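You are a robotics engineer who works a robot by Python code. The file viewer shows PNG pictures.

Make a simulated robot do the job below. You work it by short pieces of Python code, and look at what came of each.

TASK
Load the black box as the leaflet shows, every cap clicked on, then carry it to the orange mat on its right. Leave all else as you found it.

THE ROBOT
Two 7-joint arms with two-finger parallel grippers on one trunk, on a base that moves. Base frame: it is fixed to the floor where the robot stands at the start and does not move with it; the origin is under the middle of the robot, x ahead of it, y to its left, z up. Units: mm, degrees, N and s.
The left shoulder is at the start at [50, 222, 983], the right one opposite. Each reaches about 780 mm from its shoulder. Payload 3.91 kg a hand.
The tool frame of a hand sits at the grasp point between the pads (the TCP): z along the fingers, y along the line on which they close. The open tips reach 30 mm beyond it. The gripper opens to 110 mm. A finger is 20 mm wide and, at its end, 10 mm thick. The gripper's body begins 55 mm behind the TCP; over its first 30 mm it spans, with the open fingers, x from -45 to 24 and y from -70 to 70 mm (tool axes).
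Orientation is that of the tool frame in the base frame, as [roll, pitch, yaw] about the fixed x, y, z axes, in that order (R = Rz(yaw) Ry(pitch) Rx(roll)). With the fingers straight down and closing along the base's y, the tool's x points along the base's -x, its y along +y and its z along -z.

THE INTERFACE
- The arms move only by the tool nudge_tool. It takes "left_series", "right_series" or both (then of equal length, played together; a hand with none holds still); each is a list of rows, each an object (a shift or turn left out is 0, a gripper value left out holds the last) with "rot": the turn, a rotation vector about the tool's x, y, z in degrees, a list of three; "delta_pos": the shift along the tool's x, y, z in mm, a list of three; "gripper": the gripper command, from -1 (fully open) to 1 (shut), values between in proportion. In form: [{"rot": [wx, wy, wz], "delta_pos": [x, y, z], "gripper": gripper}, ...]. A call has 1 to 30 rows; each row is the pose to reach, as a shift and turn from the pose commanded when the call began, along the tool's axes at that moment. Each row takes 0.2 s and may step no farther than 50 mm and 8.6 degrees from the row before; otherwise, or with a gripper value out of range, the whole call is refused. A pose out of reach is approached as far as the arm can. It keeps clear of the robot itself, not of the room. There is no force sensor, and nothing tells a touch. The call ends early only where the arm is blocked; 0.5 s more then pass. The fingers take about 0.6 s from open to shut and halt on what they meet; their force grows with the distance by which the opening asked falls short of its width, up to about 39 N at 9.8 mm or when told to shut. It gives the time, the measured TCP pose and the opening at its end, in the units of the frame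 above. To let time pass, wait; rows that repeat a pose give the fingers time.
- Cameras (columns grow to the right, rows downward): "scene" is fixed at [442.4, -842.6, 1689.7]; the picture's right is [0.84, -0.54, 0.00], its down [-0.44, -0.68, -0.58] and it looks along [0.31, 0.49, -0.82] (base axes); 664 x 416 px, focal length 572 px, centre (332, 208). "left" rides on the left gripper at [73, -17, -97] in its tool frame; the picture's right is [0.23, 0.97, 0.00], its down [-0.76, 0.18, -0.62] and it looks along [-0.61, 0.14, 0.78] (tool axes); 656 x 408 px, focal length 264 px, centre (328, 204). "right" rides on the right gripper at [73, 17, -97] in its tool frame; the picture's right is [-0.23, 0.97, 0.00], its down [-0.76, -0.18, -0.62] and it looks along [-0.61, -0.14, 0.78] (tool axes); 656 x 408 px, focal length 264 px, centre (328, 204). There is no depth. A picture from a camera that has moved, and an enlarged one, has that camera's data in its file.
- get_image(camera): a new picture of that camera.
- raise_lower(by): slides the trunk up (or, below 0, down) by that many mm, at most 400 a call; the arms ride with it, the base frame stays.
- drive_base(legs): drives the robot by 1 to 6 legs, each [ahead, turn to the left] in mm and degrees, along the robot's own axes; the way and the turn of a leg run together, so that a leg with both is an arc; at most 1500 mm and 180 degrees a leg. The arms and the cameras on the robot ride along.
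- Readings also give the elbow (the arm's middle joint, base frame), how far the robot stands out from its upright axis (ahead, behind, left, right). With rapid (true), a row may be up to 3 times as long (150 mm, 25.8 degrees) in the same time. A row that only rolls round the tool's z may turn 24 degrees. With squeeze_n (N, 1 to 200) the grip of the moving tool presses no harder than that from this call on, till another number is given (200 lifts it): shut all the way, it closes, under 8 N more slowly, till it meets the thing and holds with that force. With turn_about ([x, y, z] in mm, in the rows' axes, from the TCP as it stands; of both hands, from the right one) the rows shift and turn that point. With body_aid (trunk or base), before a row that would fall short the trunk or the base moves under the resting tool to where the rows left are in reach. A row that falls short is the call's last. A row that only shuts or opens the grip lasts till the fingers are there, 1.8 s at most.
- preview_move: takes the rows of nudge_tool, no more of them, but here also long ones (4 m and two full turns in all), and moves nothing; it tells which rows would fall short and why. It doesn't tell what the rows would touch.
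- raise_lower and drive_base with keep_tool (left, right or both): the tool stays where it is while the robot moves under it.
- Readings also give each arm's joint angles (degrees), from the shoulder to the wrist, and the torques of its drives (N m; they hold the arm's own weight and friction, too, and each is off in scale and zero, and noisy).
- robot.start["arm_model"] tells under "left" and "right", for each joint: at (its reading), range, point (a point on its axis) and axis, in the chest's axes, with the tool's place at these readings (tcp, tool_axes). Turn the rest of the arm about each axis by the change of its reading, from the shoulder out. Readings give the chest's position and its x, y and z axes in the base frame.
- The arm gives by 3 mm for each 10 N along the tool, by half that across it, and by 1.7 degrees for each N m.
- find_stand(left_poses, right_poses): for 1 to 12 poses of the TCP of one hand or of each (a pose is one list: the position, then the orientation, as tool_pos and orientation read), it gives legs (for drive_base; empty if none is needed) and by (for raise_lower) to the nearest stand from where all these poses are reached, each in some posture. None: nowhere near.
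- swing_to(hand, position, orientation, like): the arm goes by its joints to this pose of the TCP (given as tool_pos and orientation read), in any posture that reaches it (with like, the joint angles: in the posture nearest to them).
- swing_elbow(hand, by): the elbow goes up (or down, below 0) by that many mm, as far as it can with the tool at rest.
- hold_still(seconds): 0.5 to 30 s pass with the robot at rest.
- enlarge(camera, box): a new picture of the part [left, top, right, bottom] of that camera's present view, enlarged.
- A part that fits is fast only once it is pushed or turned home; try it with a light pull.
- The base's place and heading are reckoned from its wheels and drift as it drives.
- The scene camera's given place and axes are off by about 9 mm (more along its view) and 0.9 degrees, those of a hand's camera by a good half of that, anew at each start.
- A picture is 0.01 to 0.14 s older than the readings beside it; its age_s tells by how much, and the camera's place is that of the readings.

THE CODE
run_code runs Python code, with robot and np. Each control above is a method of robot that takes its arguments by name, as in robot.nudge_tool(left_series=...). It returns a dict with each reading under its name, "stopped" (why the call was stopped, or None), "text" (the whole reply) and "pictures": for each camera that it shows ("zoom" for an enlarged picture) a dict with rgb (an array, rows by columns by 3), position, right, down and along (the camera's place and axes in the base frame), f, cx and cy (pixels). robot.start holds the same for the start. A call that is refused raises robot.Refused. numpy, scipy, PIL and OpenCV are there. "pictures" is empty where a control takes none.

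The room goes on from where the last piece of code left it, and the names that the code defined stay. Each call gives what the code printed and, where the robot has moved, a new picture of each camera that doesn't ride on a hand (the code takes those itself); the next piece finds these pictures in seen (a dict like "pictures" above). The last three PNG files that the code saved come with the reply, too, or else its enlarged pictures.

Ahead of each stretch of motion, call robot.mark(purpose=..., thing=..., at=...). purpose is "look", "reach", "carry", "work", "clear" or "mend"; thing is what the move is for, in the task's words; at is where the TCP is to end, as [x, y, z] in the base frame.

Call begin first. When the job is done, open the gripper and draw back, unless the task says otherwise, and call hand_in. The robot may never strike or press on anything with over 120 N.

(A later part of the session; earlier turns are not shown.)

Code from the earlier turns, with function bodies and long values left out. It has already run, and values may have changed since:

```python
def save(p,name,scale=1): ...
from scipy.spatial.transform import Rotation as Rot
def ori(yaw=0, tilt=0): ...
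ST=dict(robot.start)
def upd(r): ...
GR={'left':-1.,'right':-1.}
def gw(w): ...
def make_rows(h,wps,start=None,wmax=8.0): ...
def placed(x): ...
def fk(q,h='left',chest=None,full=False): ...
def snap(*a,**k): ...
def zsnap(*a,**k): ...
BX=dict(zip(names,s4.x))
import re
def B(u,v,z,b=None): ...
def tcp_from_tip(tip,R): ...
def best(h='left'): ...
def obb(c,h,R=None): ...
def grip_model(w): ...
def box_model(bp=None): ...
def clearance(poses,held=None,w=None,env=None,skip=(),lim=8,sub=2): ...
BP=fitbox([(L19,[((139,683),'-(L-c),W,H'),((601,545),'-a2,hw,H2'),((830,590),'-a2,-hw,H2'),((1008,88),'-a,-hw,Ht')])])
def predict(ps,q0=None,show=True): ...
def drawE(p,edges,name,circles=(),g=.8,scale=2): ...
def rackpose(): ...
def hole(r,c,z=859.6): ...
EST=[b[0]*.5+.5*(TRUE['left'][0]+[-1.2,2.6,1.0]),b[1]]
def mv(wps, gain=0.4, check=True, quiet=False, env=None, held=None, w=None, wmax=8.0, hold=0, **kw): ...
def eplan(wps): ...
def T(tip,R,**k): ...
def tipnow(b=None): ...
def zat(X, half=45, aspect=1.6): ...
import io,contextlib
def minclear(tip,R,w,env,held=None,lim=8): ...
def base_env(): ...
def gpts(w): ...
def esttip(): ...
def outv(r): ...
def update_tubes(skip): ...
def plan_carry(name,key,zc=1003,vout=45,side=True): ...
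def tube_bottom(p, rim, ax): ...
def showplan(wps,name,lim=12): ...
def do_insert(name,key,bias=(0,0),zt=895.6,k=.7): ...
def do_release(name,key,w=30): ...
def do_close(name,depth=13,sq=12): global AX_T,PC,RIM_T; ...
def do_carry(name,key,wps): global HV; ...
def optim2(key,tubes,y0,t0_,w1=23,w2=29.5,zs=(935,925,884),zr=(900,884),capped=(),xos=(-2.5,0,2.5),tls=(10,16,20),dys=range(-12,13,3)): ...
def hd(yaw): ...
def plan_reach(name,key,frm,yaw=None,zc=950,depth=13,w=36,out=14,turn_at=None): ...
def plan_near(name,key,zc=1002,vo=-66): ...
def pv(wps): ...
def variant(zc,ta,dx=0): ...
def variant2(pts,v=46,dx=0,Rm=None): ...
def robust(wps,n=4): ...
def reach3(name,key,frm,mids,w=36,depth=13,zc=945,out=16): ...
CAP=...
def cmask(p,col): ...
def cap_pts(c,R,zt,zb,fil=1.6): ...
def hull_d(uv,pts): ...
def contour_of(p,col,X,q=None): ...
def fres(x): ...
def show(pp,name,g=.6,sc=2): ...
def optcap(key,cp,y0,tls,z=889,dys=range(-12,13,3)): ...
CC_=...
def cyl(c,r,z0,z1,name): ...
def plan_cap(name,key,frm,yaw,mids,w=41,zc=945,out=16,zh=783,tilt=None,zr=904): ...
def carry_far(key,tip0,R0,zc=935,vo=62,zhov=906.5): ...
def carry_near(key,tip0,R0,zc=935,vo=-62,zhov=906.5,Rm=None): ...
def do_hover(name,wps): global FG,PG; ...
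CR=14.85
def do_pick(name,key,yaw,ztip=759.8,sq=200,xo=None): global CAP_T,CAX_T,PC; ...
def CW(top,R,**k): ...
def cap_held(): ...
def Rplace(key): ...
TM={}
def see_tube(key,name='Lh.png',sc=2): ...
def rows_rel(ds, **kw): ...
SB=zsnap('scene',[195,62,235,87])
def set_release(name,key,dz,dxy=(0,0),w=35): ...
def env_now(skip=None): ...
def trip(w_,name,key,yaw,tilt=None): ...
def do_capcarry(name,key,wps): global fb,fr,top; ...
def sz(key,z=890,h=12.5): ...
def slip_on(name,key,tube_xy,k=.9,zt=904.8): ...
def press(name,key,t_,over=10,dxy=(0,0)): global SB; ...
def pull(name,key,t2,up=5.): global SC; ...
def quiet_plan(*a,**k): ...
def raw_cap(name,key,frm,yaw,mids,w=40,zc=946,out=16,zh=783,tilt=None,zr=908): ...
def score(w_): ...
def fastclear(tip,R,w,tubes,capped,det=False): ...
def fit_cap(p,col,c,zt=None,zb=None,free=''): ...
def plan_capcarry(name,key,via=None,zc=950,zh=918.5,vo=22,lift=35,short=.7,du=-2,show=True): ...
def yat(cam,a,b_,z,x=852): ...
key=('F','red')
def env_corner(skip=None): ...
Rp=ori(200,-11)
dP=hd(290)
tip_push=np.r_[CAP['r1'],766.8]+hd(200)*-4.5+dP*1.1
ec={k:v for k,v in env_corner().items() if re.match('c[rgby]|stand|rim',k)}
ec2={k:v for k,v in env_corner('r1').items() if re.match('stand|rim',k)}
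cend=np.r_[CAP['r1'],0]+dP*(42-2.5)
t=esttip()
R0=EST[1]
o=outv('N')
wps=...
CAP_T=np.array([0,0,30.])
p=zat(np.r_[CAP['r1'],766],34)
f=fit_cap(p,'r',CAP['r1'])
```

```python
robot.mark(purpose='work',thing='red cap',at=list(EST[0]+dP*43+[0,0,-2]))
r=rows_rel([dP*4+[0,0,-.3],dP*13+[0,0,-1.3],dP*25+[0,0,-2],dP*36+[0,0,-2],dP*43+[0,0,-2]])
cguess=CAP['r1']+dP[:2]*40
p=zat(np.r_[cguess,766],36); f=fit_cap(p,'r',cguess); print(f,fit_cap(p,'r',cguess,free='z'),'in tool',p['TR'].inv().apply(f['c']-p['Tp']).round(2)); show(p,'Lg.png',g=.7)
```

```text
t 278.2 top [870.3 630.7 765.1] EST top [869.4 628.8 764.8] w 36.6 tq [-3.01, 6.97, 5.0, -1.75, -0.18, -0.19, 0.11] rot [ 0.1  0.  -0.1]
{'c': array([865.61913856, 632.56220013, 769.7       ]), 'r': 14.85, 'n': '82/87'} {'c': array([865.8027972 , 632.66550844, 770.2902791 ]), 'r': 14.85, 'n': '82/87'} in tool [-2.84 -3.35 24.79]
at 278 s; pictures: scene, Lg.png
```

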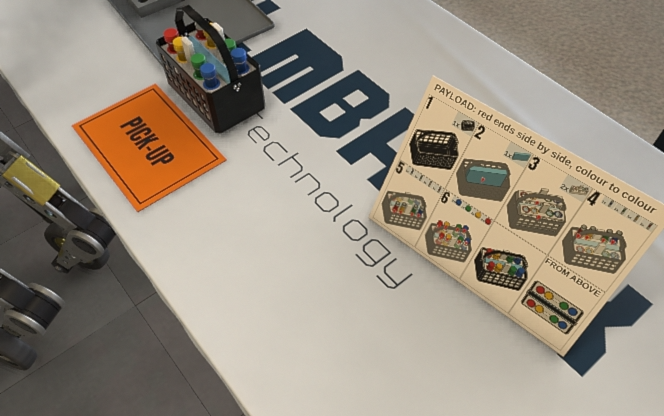

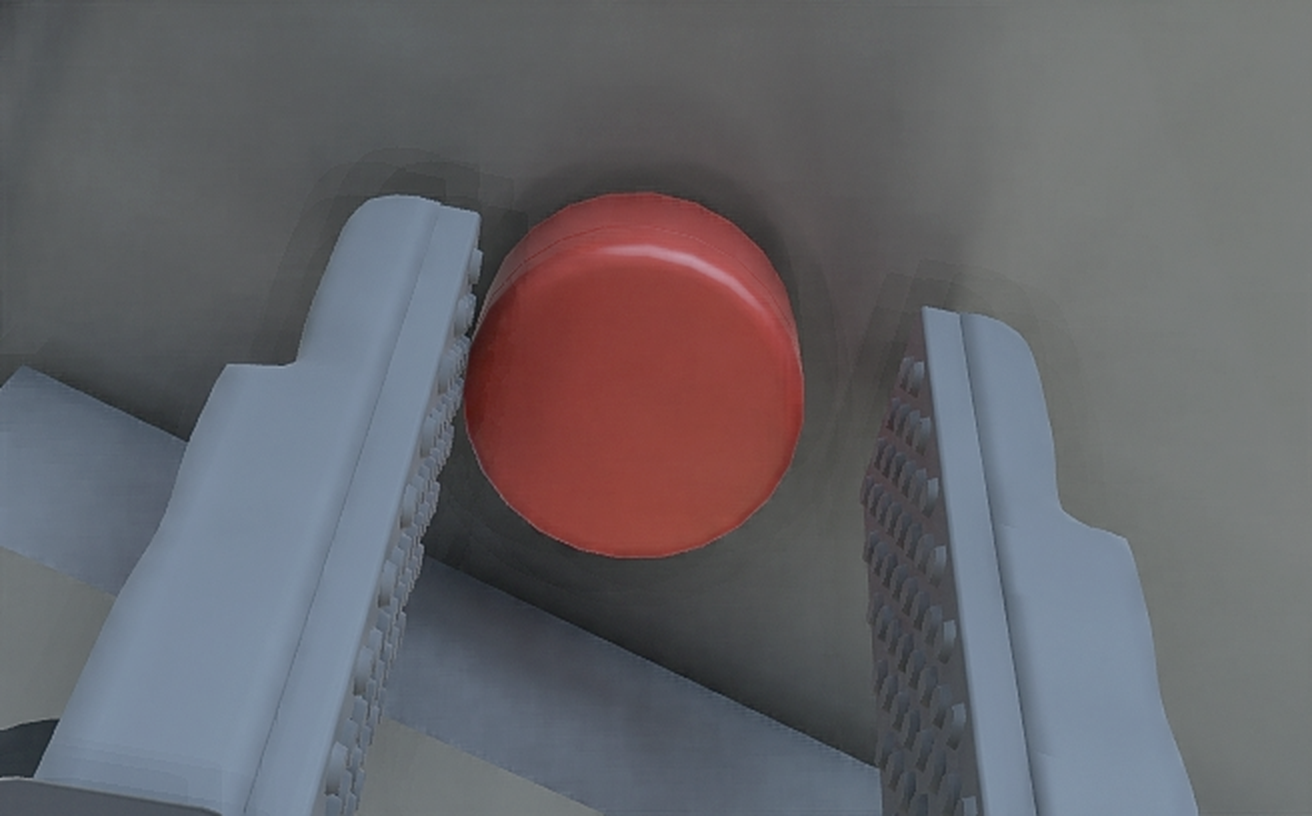

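```python
CAP['r1']=f['c'][:2]; FG=f
meas=p['Tp']+p['TR'].apply([0,0,30]); e=esttip(); Rg=ori(183,-17)
want=np.r_[f['c'][:2],760.2]+hd(183)*1.5; tgt=want+(e-meas)*.3
print(minclear(want,Rg,37,ec2,lim=14))
mid=np.r_[(tgt[:2]*.75+e[:2]*.25),764.5]
robot.mark(purpose='reach',thing='red cap',at=list(tcp_from_tip(tgt,Rg)))
b=mv([T(mid,ori(194,-13),v=10,r=0),T(tgt,Rg,v=10)],gain=.3)
p=zat(FG['c'],36); f=fit_cap(p,'r',FG['c']); ct=p['TR'].inv().apply(f['c']-p['Tp']); print('tip',tipnow(b).round(1),f,'in tool',ct.round(2))
def close_cap(name,p,f,ztip=760.2):
    global CAP_T,CAX_T,PC
    ct=p['TR'].inv().apply(f['c']-p['Tp']); tz=(p['Tp']+p['TR'].apply([0,0,30]))
    d=p['TR'].apply([0,ct[1]+.15,0])*(abs(ct[1]+.15)>1.5)
    if tz[2]>ztip+1.3: d=d+[0,0,ztip+.3-tz[2]]
    if np.linalg.norm(d)>.5:
        dl=list(map(float,EST[1].inv().apply(d))); rows=[dict(delta_pos=dl,gripper=gw(35)),dict(delta_pos=dl,gripper=1)]; EST[0]=EST[0]+d
    else: rows=[dict(gripper=1)]
    r=upd(robot.nudge_tool(left_series=rows,squeeze_n=200)); GR['left']=1
    PC=zat(f['c'],36); f=fit_cap(PC,name[0],f['c']); CAP_T=PC['TR'].inv().apply(f['c']-PC['Tp']); CAX_T=PC['TR'].inv().apply([0,0,-1.])
    print('t',r['time'],'w',r['left_width'],r['stopped'],'shift',d.round(1),'tip',(PC['Tp']+PC['TR'].apply([0,0,30])).round(1),'cap',f,'CAP_T',CAP_T.round(2),'EST-meas',(EST[0]-PC['Tp']).round(1))
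    drawE(PC,[],'Lg.png',circles=[(f['c']-[0,0,1.6],CR),(f['c']-[0,0,15.4],CR)],scale=2)
if abs(ct[1])<3.5 and -2<ct[0]<7: close_cap('r1',p,f)
else: show(p,'Lg.png')
```

```text
[(10.4, ('fin+', 'stand')), (10.4, ('fin-', 'stand')), (11.0, ('tip-', 'stand'))]
t 279.4 at [854.8 631.5 789.4] err [-0.3  0.1  0.6] [ 0.2 -0.1 -0. ] w 36.6 q [ 68 122 -98  71 -70  52   2] elbow z 1064.1
tip [863.6 632.1 760.8] {'c': array([864.8760188 , 631.11897207, 769.7       ]), 'r': 14.85, 'n': '85/88'} in tool [ 3.83  1.02 21.81]
t 279.9 w 28.6 None shift [ 0. -0. -0.] tip [863.6 632.1 760.7] cap {'c': array([864.65900496, 631.97703934, 769.7       ]), 'r': 14.85, 'n': '77/88'} CAP_T [ 3.6  0.1 21.7] EST-meas [ 0.2 -0.  -0.4]
at 280 s; pictures: scene, Lg.png
```

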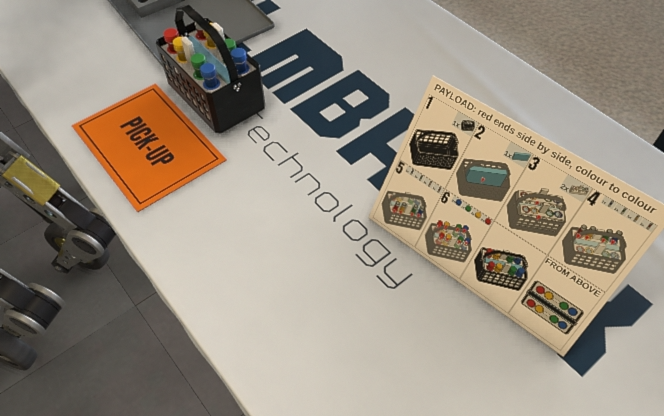

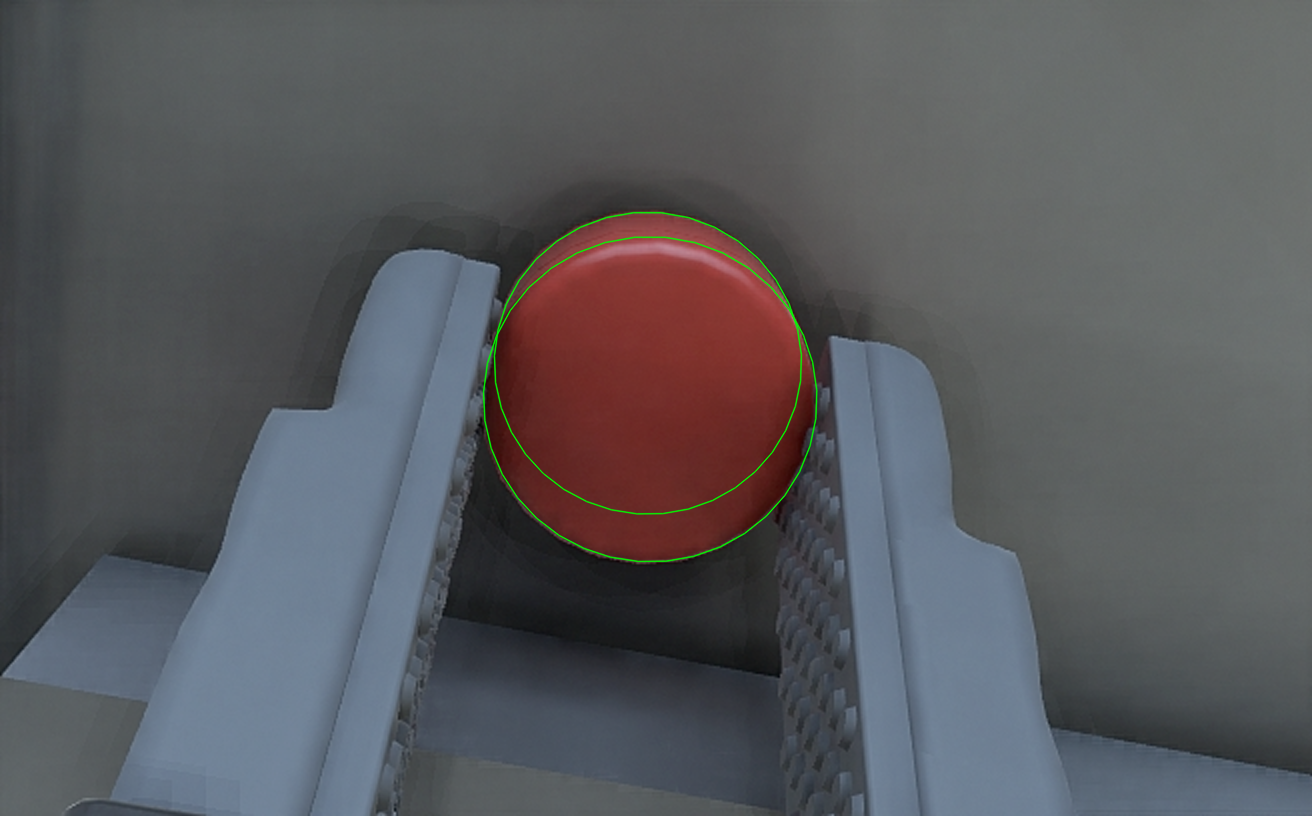

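```python
CC_[key]=(53,-17,1.2); TM[key]=np.array([779.3,198.8,859.6])
for via in ([(B(-150,70,940),None)],[(B(-190,45,940),None)],[(B(-260,20,930),Rot.from_euler('z',-85,degrees=True)*EST[1]),(B(-150,55,942),None)]):
    wps=plan_capcarry('r1',key,via=via,zc=944,lift=55,vo=18,du=-12,short=.8); tr=predict(eplan(wps),show=False); print('   elbow z',*[int(fk(q,full=True)[2][3][2]) for q,e in tr[::2]])
```

```text
24 rows; near: [((7.0, 21), ('tip+', 'handle1'))]
   own: end q [ 66.  81. -42.  87. -79. 107. -63.] max err 0.0 min elbow z 1005.0 max j6 113
(['ok', 'ok', 'ok', 'ok'], 'min j2', 80, 'max j6', 113, 'end', array([ 66.,  81., -42.,  87., -79., 107., -63.]))
[-495  170  784] [-495  170  809] [-484  168  827] [-463  162  834] [-441  157  842] [-419  151  849] [-397  145  856] [-376  139  863] [-354  133  870] [-333  127  877] [-312  121  884] [-291  114  891] [-270  108  898] [-250  101  905] [-229   95  912] [-209   88  919] [-189   82  926] [-170   76  932] [-152   71  937] [-112   62  942] [-82  51 940] [-74  40 932] [-74  38 923] [-74  38 918]
   elbow z 1070 1084 1084 1082 1079 1074 1068 1059 1044 1025 1006 1005
25 rows; near: [((7.0, 22), ('tip+', 'handle1'))]
   own: end q [ 65.  81. -41.  87. -79. 107. -63.] max err 0.0 min elbow z 1004.0 max j6 113
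(['ok', 'ok', 'ok', 'ok'], 'min j2', 79, 'max j6', 113, 'end', array([ 65.,  81., -41.,  87., -79., 107., -63.]))
[-495  170  784] [-495  170  808] [-486  167  827] [-467  160  834] [-448  154  841] [-429  146  848] [-410  139  855] [-390  132  862] [-372  124  869] [-353  116  876] [-334  108  883] [-316  101  890] [-298   93  897] [-280   85  904] [-262   77  911] [-244   69  918] [-227   61  925] [-209   55  931] [-191   51  936] [-153   49  941] [-112   54  943] [-82  51 940] [-74  40 932] [-74  38 923] [-74  38 918]
   elbow z 1070 1084 1085 1083 1080 1077 1073 1068 1060 1046 1014 1004 1004
24 rows; near: [((7.0, 21), ('tip+', 'handle1'))]
   own: end q [ 61.  80. -35.  87. -80. 108. -63.] max err 0.0 min elbow z 999.0 max j6 114
(['ok', 'ok', 'ok', 'ok'], 'min j2', 78, 'max j6', 114, 'end', array([ 61.,  80., -35.,  87., -80., 108., -63.]))
[-495  170  784] [-495  170  809] [-485  164  828] [-463  151  838] [-440  138  848] [-418  124  858] [-396  110  868] [-374   96  878] [-352   82  888] [-331   68  897] [-309   53  907] [-288   40  917] [-265   32  925] [-246   29  930] [-227   31  933] [-208   36  936] [-188   42  938] [-170   47  940] [-154   51  941] [-113   56  943] [-82  51 940] [-74  40 932] [-74  38 923] [-74  38 918]
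   elbow z 1070 1086 1093 1095 1095 1093 1089 1080 1062 1034 1000 998
at 280 s; pictures: scene
```

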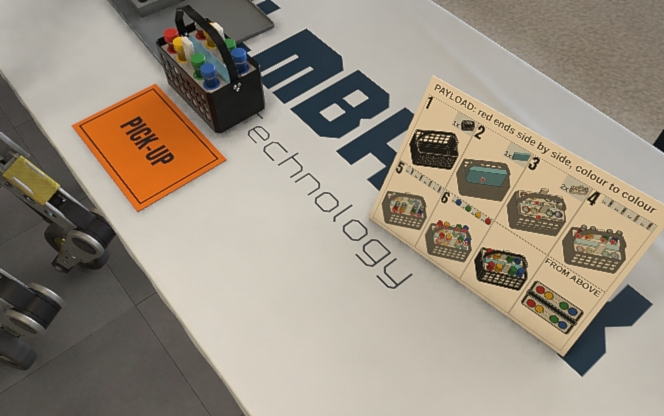

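```python
with contextlib.redirect_stdout(io.StringIO()): wps=plan_capcarry('r1',key,via=[(B(-150,70,940),None)],zc=944,lift=55,vo=18,du=-12,short=.8,zh=919.5)
do_capcarry('r1',key,wps)
save(sz(key,895,16),'Sg.png',1)
```

```text
t 285.2 at [786.2 207.5 940.9] err [0.2 0.8 1.7] [ 0.1  0.  -0.1] w 28.6 q [ 63  81 -38  86 -80 108 -63] elbow z 1004.2
cap top [780.2 199.7 921.2] ring (array([777.5, 199.5, 859.6]), 54) band (array([777.5, 199.9, 881.5]), 43) EST top [780.1 199.1 920. ]
at 285 s; pictures: scene, Lh.png, Sg.png
```

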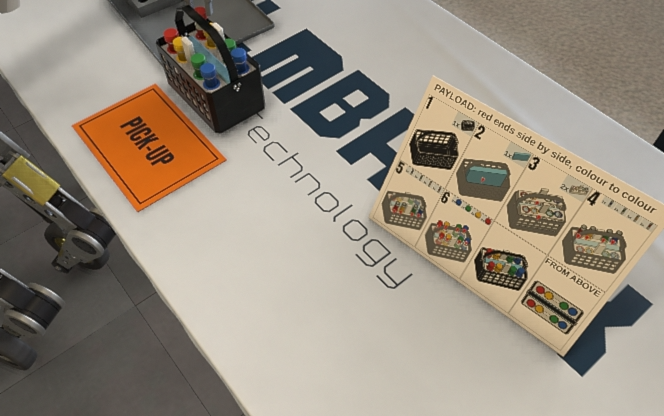

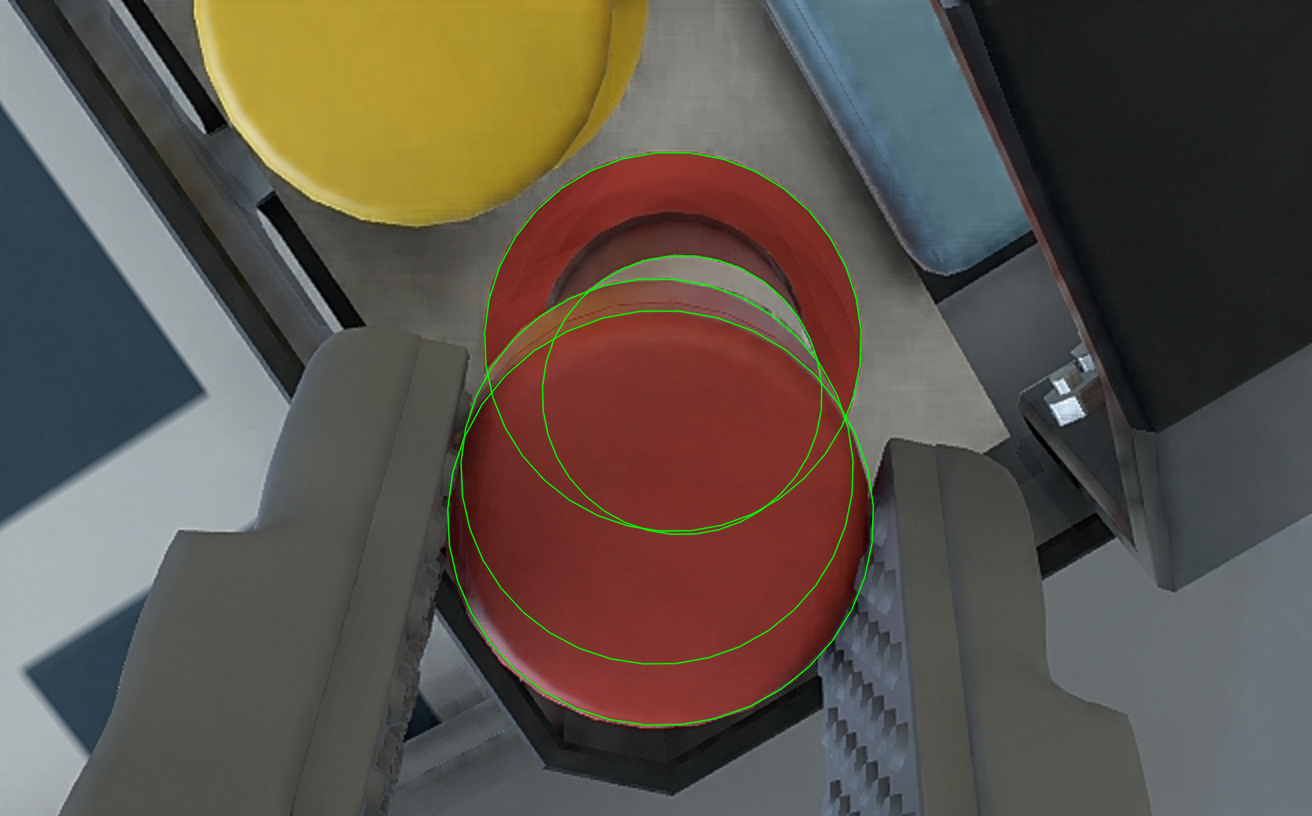

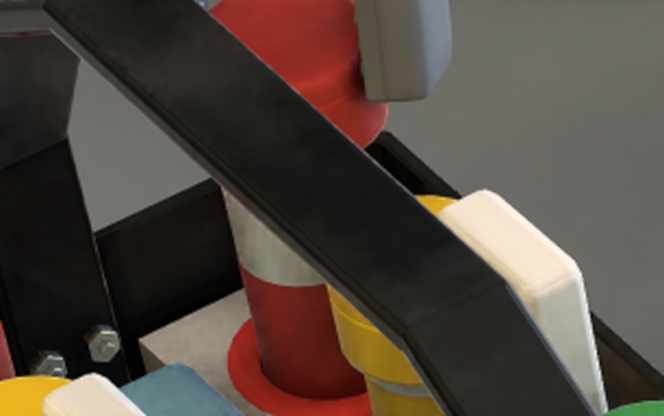

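```python
t_=slip_on('r1',key,(777.5,200.1),k=.95,zt=905)
if t_[2]<906.8:
    t2=press('r1',key,t_)
    save(SB,'Sg.png',1)
else: save(sz(key),'Sg.png',1)
PB=zat(hole(*key,z=890),30); save(PB,'Li.png',1)
```

```text
t 286.3 top [777.3 200.  903.2] EST top [777.5 199.5 903.8] w 28.6 tq [7.18, 5.64, 5.6, 0.81, 0.16, -0.15, 0.04] rot [ 0. -0. -0.]
corr [-2.6  0.4] sank 18.0 of 16.2
t 287.1 top [777.6 200.5 902.1] EST top [777.5 199.5 892.2] w 28.6 tq [1.29, 3.23, 0.56, 0.63, -0.79, 0.06, -0.03] rot [-0.5  0.   0. ]
at 287 s; pictures: scene, Sg.png, Li.png
```

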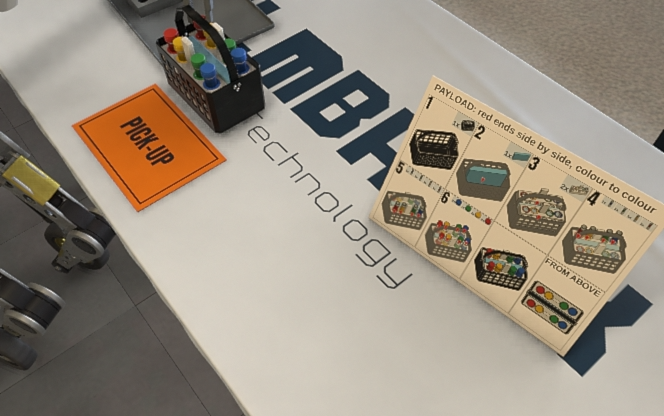

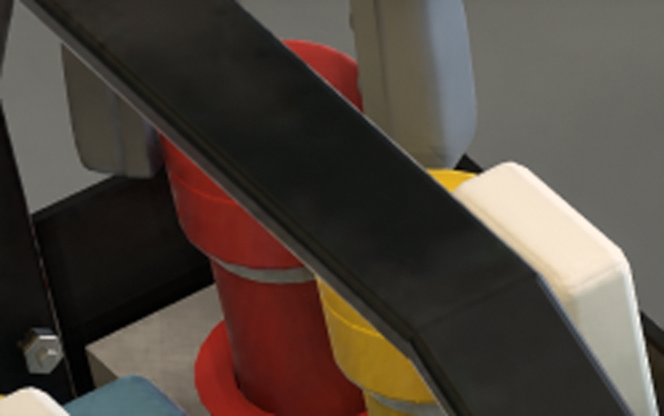

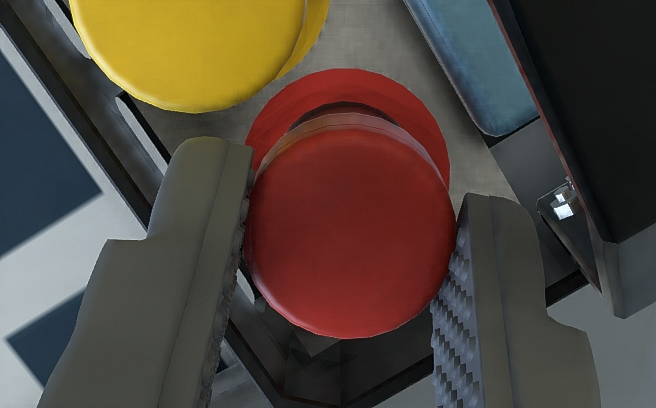

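```python
DOFF=.5
t3=pull('r1',key,t2)
b=best(); t=tipnow(b)-[0,0,5]; print(t,fastclear(t,b[1],34,[('F','yellow')],[('F','yellow')],True))
```

```text
t 287.8 top [777.6 199.8 906.9] EST top [777.5 199.5 907.1] w 28.6 tq [7.45, 5.5, 5.61, 0.78, 0.13, -0.14, 0.14] rot [ 0.1 -0.1 -0.1]
[778.34957102 200.51494471 892.87133635] [('handle1', 3.6), (('F', 'yellow'), 4.8), ('handle0', 10.2), ('side1', 15.5)]
at 288 s; pictures: scene, Sg.png
```

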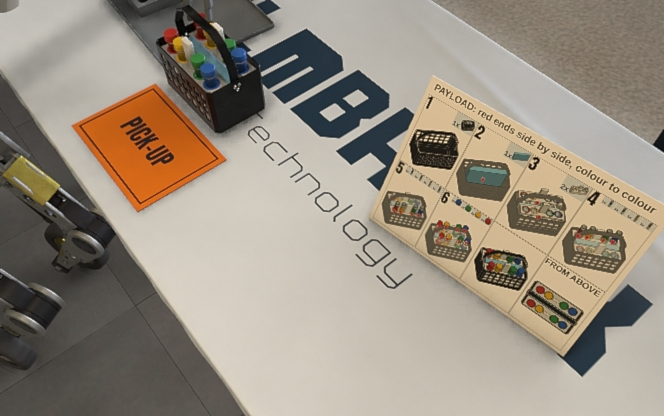

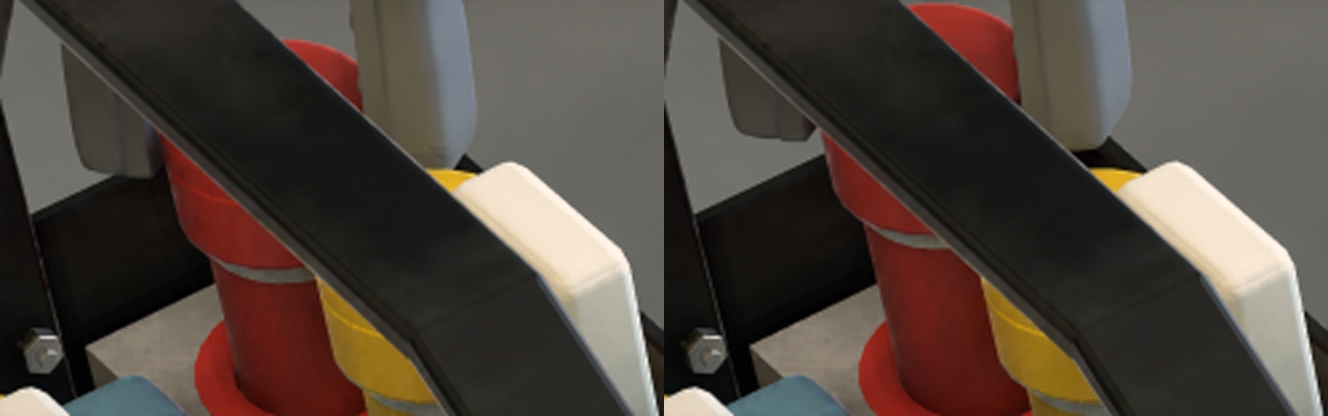

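```python
import inspect
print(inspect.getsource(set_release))
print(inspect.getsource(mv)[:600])
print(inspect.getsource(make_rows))
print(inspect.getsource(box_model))
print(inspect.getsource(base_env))
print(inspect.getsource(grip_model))
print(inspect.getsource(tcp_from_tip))
snap('scene','S.png',2)
zsnap('scene',[50,0,300,230],'Sg.png')
```

```text
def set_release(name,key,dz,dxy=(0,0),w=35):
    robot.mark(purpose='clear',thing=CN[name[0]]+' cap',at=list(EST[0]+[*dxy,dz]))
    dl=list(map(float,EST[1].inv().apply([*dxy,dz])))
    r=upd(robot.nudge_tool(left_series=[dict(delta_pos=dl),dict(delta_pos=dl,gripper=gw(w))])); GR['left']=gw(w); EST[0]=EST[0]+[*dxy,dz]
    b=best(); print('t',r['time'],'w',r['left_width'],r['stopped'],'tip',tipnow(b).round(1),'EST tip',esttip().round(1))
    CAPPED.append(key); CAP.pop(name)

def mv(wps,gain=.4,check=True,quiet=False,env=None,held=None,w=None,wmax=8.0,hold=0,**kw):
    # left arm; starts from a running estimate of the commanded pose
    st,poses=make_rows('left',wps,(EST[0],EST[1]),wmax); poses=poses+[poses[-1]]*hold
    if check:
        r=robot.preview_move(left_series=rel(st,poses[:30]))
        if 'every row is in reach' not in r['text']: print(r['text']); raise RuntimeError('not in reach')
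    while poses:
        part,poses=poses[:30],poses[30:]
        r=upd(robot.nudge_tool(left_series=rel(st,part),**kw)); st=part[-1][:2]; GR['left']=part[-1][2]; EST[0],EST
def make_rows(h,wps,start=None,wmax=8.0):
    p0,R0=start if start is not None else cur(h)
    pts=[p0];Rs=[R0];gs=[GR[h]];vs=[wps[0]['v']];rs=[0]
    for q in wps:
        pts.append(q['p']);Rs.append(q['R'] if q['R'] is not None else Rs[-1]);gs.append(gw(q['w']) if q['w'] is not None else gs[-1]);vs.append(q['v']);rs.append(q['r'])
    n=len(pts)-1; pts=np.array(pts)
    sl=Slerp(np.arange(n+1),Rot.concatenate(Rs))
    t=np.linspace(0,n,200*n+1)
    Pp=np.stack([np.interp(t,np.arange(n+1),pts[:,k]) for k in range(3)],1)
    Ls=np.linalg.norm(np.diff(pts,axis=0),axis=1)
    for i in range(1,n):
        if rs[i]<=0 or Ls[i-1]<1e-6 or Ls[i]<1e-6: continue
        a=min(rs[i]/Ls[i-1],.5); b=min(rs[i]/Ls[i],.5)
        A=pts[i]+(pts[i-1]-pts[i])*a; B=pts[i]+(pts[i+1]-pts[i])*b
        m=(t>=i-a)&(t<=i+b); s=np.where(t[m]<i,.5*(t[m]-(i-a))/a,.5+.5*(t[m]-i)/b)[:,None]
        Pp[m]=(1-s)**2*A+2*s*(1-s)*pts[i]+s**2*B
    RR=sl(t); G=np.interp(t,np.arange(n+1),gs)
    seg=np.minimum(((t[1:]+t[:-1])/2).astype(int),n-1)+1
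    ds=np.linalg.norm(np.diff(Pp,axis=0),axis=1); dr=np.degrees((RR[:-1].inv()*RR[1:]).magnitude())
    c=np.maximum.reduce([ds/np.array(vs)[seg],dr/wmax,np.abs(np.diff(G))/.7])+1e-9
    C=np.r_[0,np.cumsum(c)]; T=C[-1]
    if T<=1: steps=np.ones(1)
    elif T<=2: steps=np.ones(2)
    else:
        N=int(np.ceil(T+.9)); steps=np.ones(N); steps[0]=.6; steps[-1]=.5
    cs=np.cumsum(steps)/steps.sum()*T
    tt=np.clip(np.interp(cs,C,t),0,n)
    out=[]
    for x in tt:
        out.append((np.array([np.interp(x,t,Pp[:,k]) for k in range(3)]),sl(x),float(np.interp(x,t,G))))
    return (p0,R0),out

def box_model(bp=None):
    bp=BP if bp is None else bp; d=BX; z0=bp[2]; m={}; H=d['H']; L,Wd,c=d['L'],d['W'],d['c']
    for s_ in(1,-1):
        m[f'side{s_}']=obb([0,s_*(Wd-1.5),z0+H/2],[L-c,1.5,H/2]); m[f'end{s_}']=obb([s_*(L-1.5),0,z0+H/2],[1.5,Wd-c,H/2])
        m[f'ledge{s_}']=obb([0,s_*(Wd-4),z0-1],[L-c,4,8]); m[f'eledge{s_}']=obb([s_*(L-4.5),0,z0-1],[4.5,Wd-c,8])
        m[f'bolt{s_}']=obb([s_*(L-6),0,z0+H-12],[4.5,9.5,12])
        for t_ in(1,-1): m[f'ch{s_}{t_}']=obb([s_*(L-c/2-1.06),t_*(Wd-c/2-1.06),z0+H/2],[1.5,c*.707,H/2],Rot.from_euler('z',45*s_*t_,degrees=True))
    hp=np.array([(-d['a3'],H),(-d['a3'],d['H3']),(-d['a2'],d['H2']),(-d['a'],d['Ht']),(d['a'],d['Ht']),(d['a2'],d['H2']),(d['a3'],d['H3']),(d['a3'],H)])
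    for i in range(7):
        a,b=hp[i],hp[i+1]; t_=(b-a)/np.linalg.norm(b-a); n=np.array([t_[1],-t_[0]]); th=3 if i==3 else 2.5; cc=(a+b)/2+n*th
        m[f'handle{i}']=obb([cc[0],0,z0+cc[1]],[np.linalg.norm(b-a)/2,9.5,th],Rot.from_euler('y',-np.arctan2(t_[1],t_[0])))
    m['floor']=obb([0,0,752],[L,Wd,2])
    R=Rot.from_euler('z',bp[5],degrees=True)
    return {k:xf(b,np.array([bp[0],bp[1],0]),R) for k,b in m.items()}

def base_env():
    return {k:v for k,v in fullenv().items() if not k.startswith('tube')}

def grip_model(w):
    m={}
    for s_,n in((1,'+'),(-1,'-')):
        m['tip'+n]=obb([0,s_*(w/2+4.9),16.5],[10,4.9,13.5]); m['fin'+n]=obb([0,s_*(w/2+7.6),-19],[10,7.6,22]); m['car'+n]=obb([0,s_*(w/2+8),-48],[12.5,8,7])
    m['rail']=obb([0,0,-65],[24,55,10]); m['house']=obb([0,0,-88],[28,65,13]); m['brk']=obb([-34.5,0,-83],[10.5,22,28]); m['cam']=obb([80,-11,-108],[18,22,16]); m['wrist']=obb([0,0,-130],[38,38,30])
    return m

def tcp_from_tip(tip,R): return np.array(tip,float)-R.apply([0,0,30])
at 288 s; pictures: S.png, Sg.png
```

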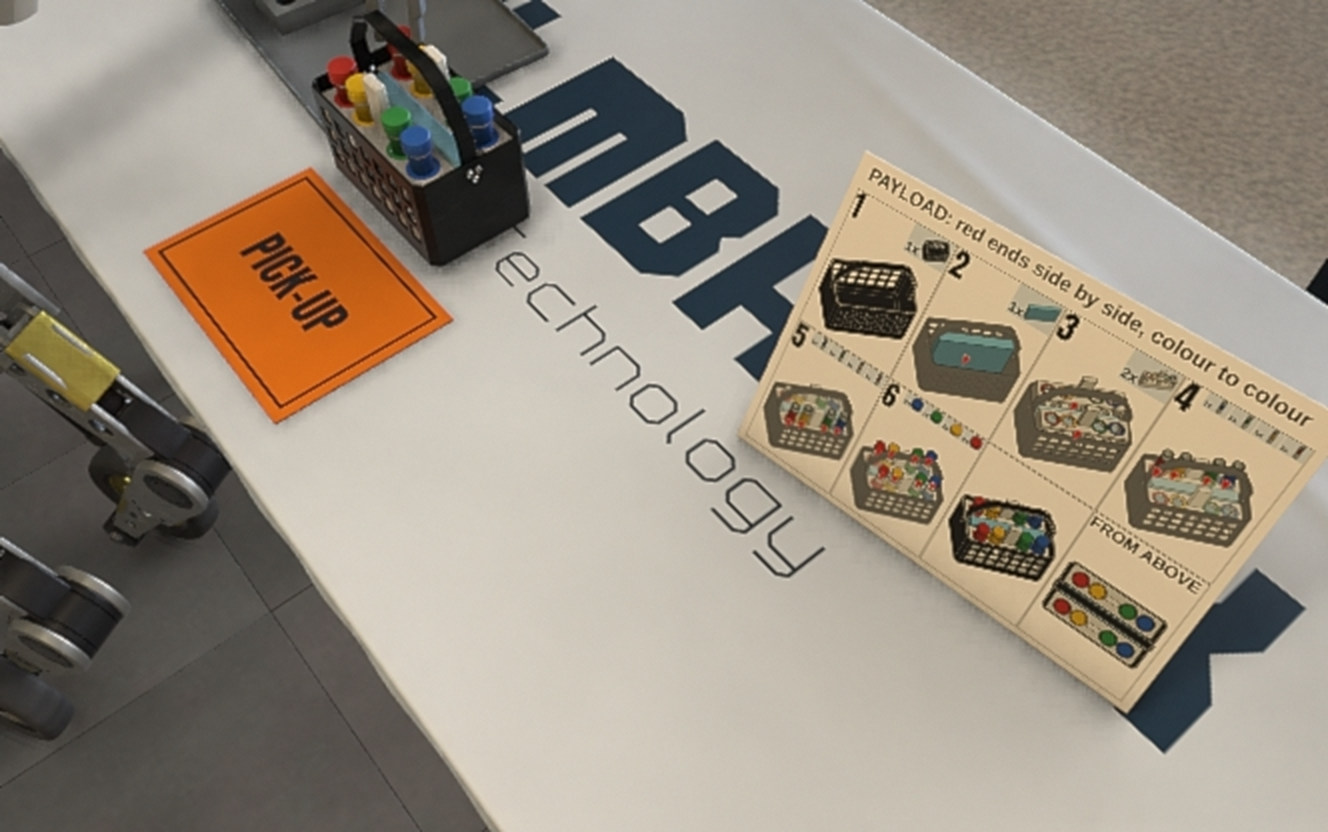

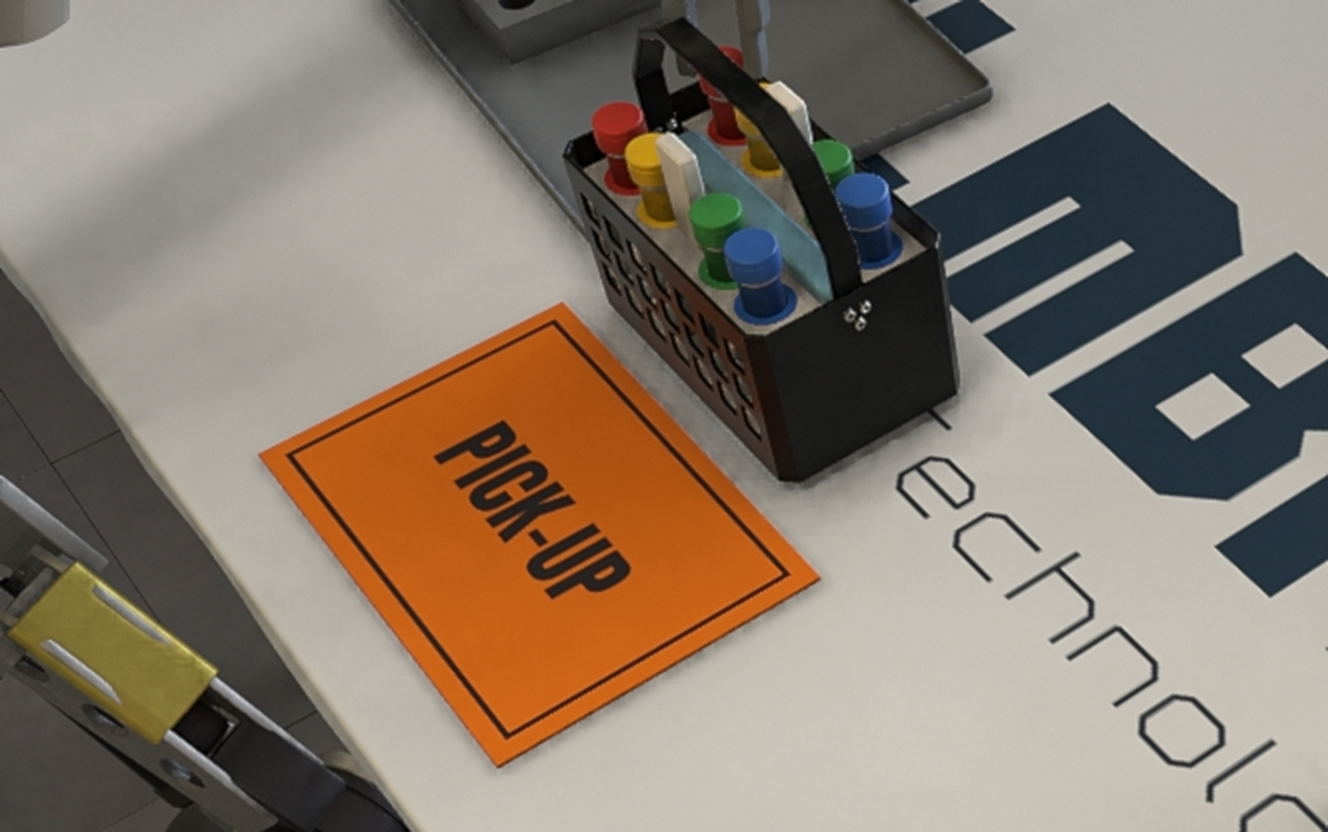

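```python
set_release('r1',key,901.5-t3[2],dxy=(.5,0),w=34)
print(EST[0],EST[1].as_euler('xyz',degrees=True),ST['left_joint angles'],ST['left_elbow'])
snap('left','L.png',2)
zsnap('scene',[125,0,285,100],'Sg.png')
```

```text
t 288.6 w 33.4 None tip [778.4 200.4 893.1] EST tip [778.7 200.2 892.7]
[784.00855218 207.27027838 921.43152547] [-179.95592851  -17.02783497 -127.02307789] [59.4, 82.8, -38.6, 88.3, -78.3, 103.9, -64.0] [656.7, 472.5, 1000.9]
at 289 s; pictures: scene, L.png, Sg.png
```

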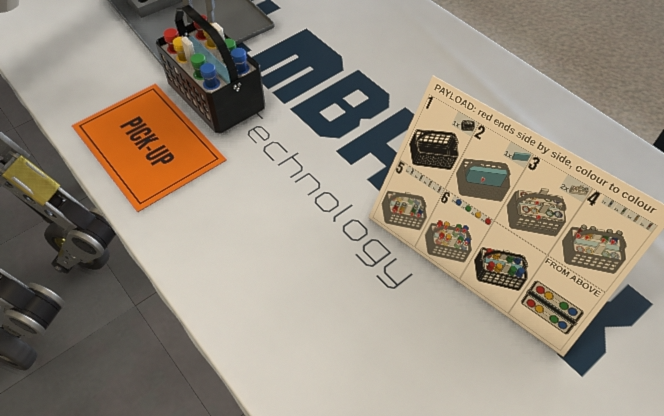

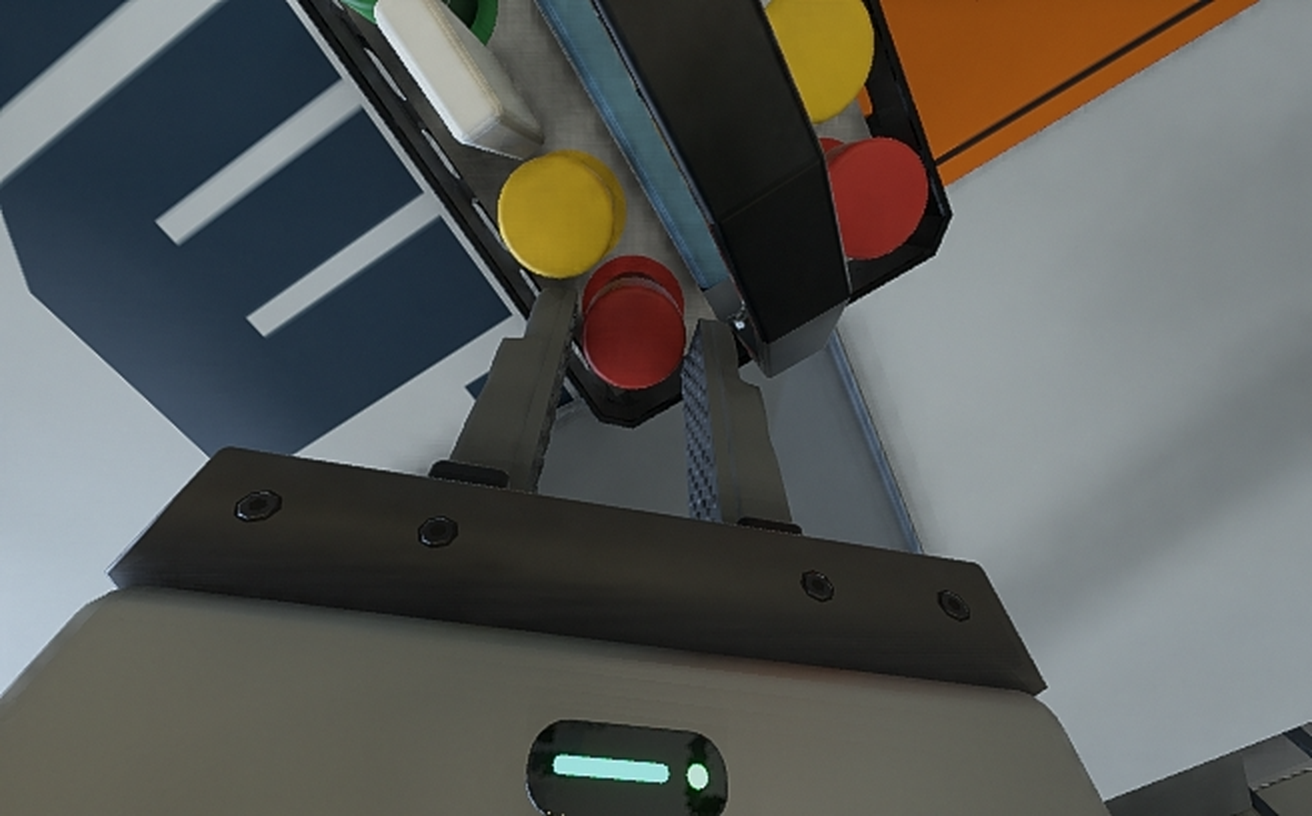

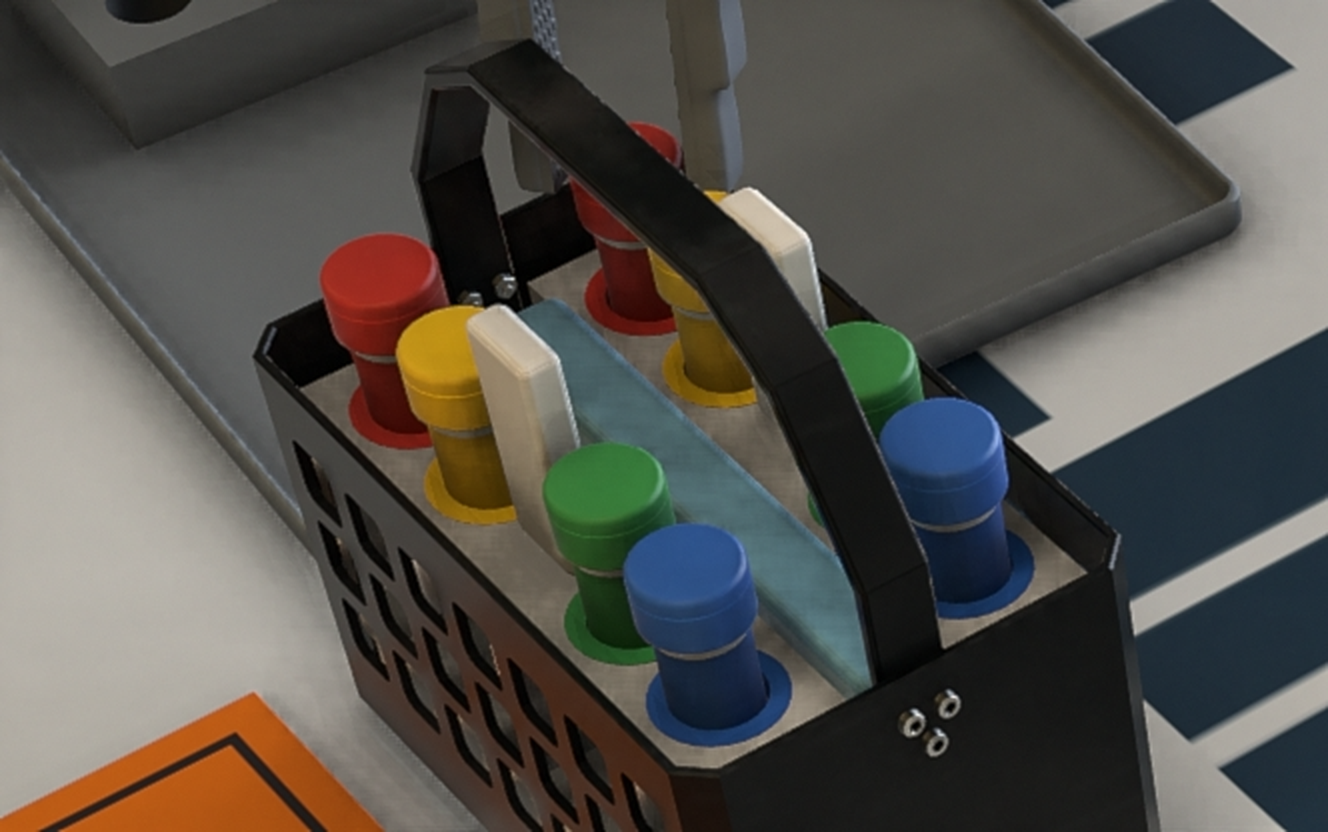

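```python
tip0=esttip(); R0=EST[1]; o=outv('F')
HC=B(0,0,0); HC[2]=0
print(HC, BX)
def plan_h(yaw,tilt,ztop=982,zg=942,w=46):
    Rg=ori(yaw,tilt)
    return [T(tip0+o*1.2+[0,0,908-tip0[2]],R0,v=20,r=5),
            T(tip0+o*16+[0,0,945-tip0[2]],R0,v=35,r=15),
            T(B(-45,42,0)*[1,1,0]+[0,0,ztop-2],ori(75,(tilt-17)/2),r=20),
            T(HC+[0,0,ztop],Rg,w=w,r=10)]
for tilt in (0,-10,-17,-25,10):
    w_=plan_h(96.3,tilt)
    print(tilt,score(w_),pv(w_))
```

```text
[749.89946389 121.48004881   0.        ] {'L': np.float64(108.7533078498981), 'W': np.float64(65.99975861230425), 'c': np.float64(8.968843884603688), 'H': np.float64(115.2032756988478), 'hw': np.float64(8.521579197064625), 'a': np.float64(51.378416516495726), 'Ht': np.float64(202.9219187699381), 'a2': np.float64(78.50634637861634), 'H2': np.float64(187.3672667543146), 'a3': np.float64(105.24888112185509), 'H3': np.float64(143.34973736937928), 'x': np.float64(746.9831797571375), 'y': np.float64(109.66279115170798), 'yaw': np.float64(-83.91916751708047), 'z0': np.float64(759.3126166189388)}
0 (9, 'err', np.float64(0.0), 'min j2', 62, 'min elbow', 1000, 'end', array([113,  62, -87,  83, -81, 115,  -5])) ok
-10 (9, 'err', np.float64(0.0), 'min j2', 67, 'min elbow', 1000, 'end', array([ 94,  67, -58,  90, -88, 115,  -4])) ok
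-17 (9, 'err', np.float64(0.0), 'min j2', 69, 'min elbow', 1000, 'end', array([ 82,  69, -44,  94, -89, 112,  -4])) ok
-25 (9, 'err', np.float64(0.0), 'min j2', 75, 'min elbow', 1000, 'end', array([ 76,  75, -40,  99, -85, 102,  -5])) ok
10 (10, 'err', np.float64(0.0), 'min j2', 54, 'min elbow', 1000, 'end', array([ 125,   54, -109,   76,  -75,  115,   -9])) ok
at 289 s; pictures: scene
```

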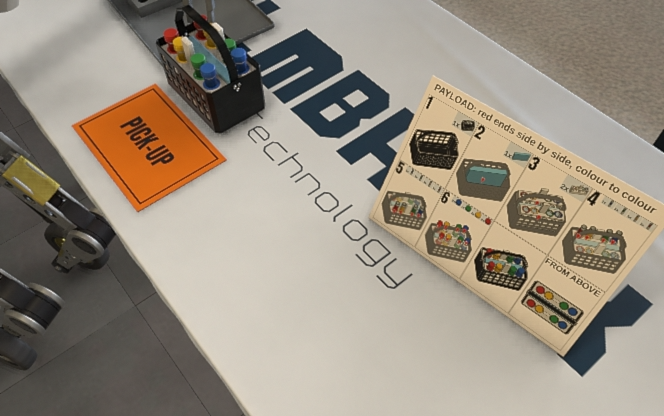

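```python
MC=np.array([564.5,77,0.])
def full_h(yaw,tilt,ztop=980,zg=942,lift=35):
    Rg=ori(yaw,tilt)
    a=plan_h(yaw,tilt,ztop)
    a+=[T(HC+[0,0,zg],Rg,r=0),T(HC+[0,0,zg+lift],Rg,r=15),T(MC+[0,0,zg+lift],Rg,r=15),T(MC+[0,0,zg+2],Rg,r=0),T(MC+[0,0,zg+70],Rg,r=0)]
    return a
for tilt in (0,-10,-17,-22,-28):
    w_=full_h(96.3,tilt); ps=eplan(w_); tr=predict(ps,show=False)
    print(tilt,len(ps),pv(w_))
    for (p,R,g),(q,e) in list(zip(ps,tr))[::2]:
        print('   ',(p+R.apply([0,0,30])).round(),q.round().astype(int),round(e,1),fk(q,full=True)[2][3].round())
p=zsnap('scene',[125,0,285,140],'Sg.png')
drawE(p,placed(BP),'Sg.png',scale=2)
p=snap('left','L.png',2)
drawE(p,placed(BP),'L.png',scale=2)
```

```text
0 17 ok
    [780. 200. 905.] [ 61  82 -38  87 -79 107 -64] 0.0 [ 660.  465. 1002.]
    [793. 194. 953.] [ 82  76 -50  81 -83 115 -58] 0.0 [ 671.  436. 1016.]
    [786. 173. 973.] [ 99  73 -67  82 -85 115 -38] 0.0 [ 675.  419. 1039.]
    [764. 140. 979.] [109  67 -80  84 -83 115 -17] 0.0 [ 678.  391. 1062.]
    [750. 121. 943.] [108  65 -86  87 -83 110  -5] 0.0 [ 680.  382. 1061.]
    [696. 108. 977.] [112  62 -84  94 -77 114   7] 0.0 [ 678.  369. 1075.]
    [614.  89. 977.] [112  57 -83 105 -70 112  24] 0.0 [ 677.  347. 1084.]
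    [564.  77. 949.] [110  54 -83 113 -69 106  34] 0.0 [ 677.  328. 1083.]
    [ 564.   77. 1012.] [117  50 -80 105 -64 113  34] 0.0 [ 669.  317. 1110.]
-10 17 ok
    [780. 200. 904.] [ 61  82 -38  87 -79 107 -64] 0.0 [ 660.  465. 1002.]
    [793. 194. 953.] [ 79  76 -46  80 -83 115 -58] 0.0 [ 671.  437. 1012.]
    [786. 172. 974.] [ 87  74 -52  83 -85 115 -38] 0.0 [ 675.  423. 1022.]
    [762. 138. 979.] [ 91  69 -55  88 -87 115 -15] 0.0 [ 680.  400. 1027.]
    [750. 121. 950.] [ 87  69 -57  93 -88 111  -4] 0.0 [ 681.  399. 1019.]
    [691. 107. 977.] [ 91  65 -55 101 -84 115   9] 0.0 [ 683.  381. 1027.]
    [611.  88. 977.] [ 92  60 -55 113 -78 114  27] 0.0 [ 685.  352. 1031.]
    [564.  77. 951.] [ 90  56 -57 120 -79 111  38] 0.0 [ 685.  333. 1025.]
    [ 564.   77. 1012.] [102  53 -60 112 -72 115  37] 0.0 [ 680.  321. 1066.]
-17 17 ok
    [780. 200. 904.] [ 61  82 -38  87 -79 107 -64] 0.0 [ 660.  465. 1002.]
    [793. 194. 953.] [ 77  76 -43  80 -83 115 -58] 0.0 [ 671.  438. 1009.]
    [786. 172. 974.] [ 80  74 -42  84 -85 114 -38] 0.0 [ 674.  426. 1012.]
    [762. 137. 979.] [ 81  71 -43  91 -87 112 -15] 0.0 [ 678.  412. 1011.]
    [750. 121. 951.] [ 76  72 -44  97 -89 106  -4] 0.0 [ 676.  418. 1004.]
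    [690. 107. 977.] [ 81  68 -43 106 -85 111   9] 0.0 [ 681.  398. 1009.]
    [611.  88. 977.] [ 83  62 -43 118 -82 112  27] 0.0 [ 685.  365. 1010.]
    [564.  77. 951.] [ 81  58 -46 126 -83 109  38] 0.0 [ 685.  345. 1002.]
    [ 564.   77. 1012.] [ 93  54 -48 118 -76 115  38] 0.0 [ 684.  325. 1039.]
-22 17 ok
    [780. 200. 904.] [ 61  82 -38  87 -79 107 -64] 0.0 [ 660.  465. 1002.]
    [792. 194. 953.] [ 75  76 -41  80 -83 115 -58] 0.0 [ 671.  438. 1008.]
    [786. 172. 973.] [ 77  75 -40  84 -84 113 -39] 0.0 [ 672.  433. 1010.]
    [762. 138. 979.] [ 77  74 -40  93 -85 107 -15] 0.0 [ 674.  428. 1009.]
    [750. 121. 950.] [ 72  76 -41 100 -86 100  -5] 0.0 [ 670.  439. 1003.]
    [691. 107. 977.] [ 77  72 -40 109 -84 105   8] 0.0 [ 676.  419. 1006.]
    [611.  88. 977.] [ 80  66 -41 121 -82 107  26] 0.0 [ 683.  385. 1006.]
    [564.  77. 951.] [ 79  62 -43 129 -84 104  37] 0.0 [685. 364. 998.]
    [ 564.   77. 1012.] [ 89  56 -42 121 -79 113  38] 0.0 [ 685.  333. 1025.]
-28 17 ok
    [780. 200. 904.] [ 61  82 -38  87 -79 107 -64] 0.0 [ 660.  465. 1002.]
    [792. 194. 953.] [ 73  76 -39  80 -83 115 -58] 0.0 [ 671.  438. 1005.]
    [786. 172. 973.] [ 74  76 -37  84 -82 110 -40] 0.0 [ 670.  440. 1008.]
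    [763. 139. 979.] [ 72  78 -37  95 -82 101 -17] 0.0 [ 667.  448. 1007.]
    [750. 121. 948.] [ 66  82 -38 104 -83  90  -6] 0.0 [ 660.  467. 1007.]
    [692. 108. 977.] [ 71  78 -36 112 -83  97   6] 0.0 [ 668.  447. 1006.]
    [612.  88. 977.] [ 75  71 -37 125 -83 100  25] 0.0 [ 678.  412. 1002.]
    [564.  77. 950.] [ 74  66 -39 134 -86  98  36] 0.0 [682. 390. 994.]
    [ 564.   77. 1012.] [ 85  59 -38 126 -80 108  38] 0.0 [ 686.  353. 1017.]
at 289 s; pictures: scene, Sg.png, L.png
```

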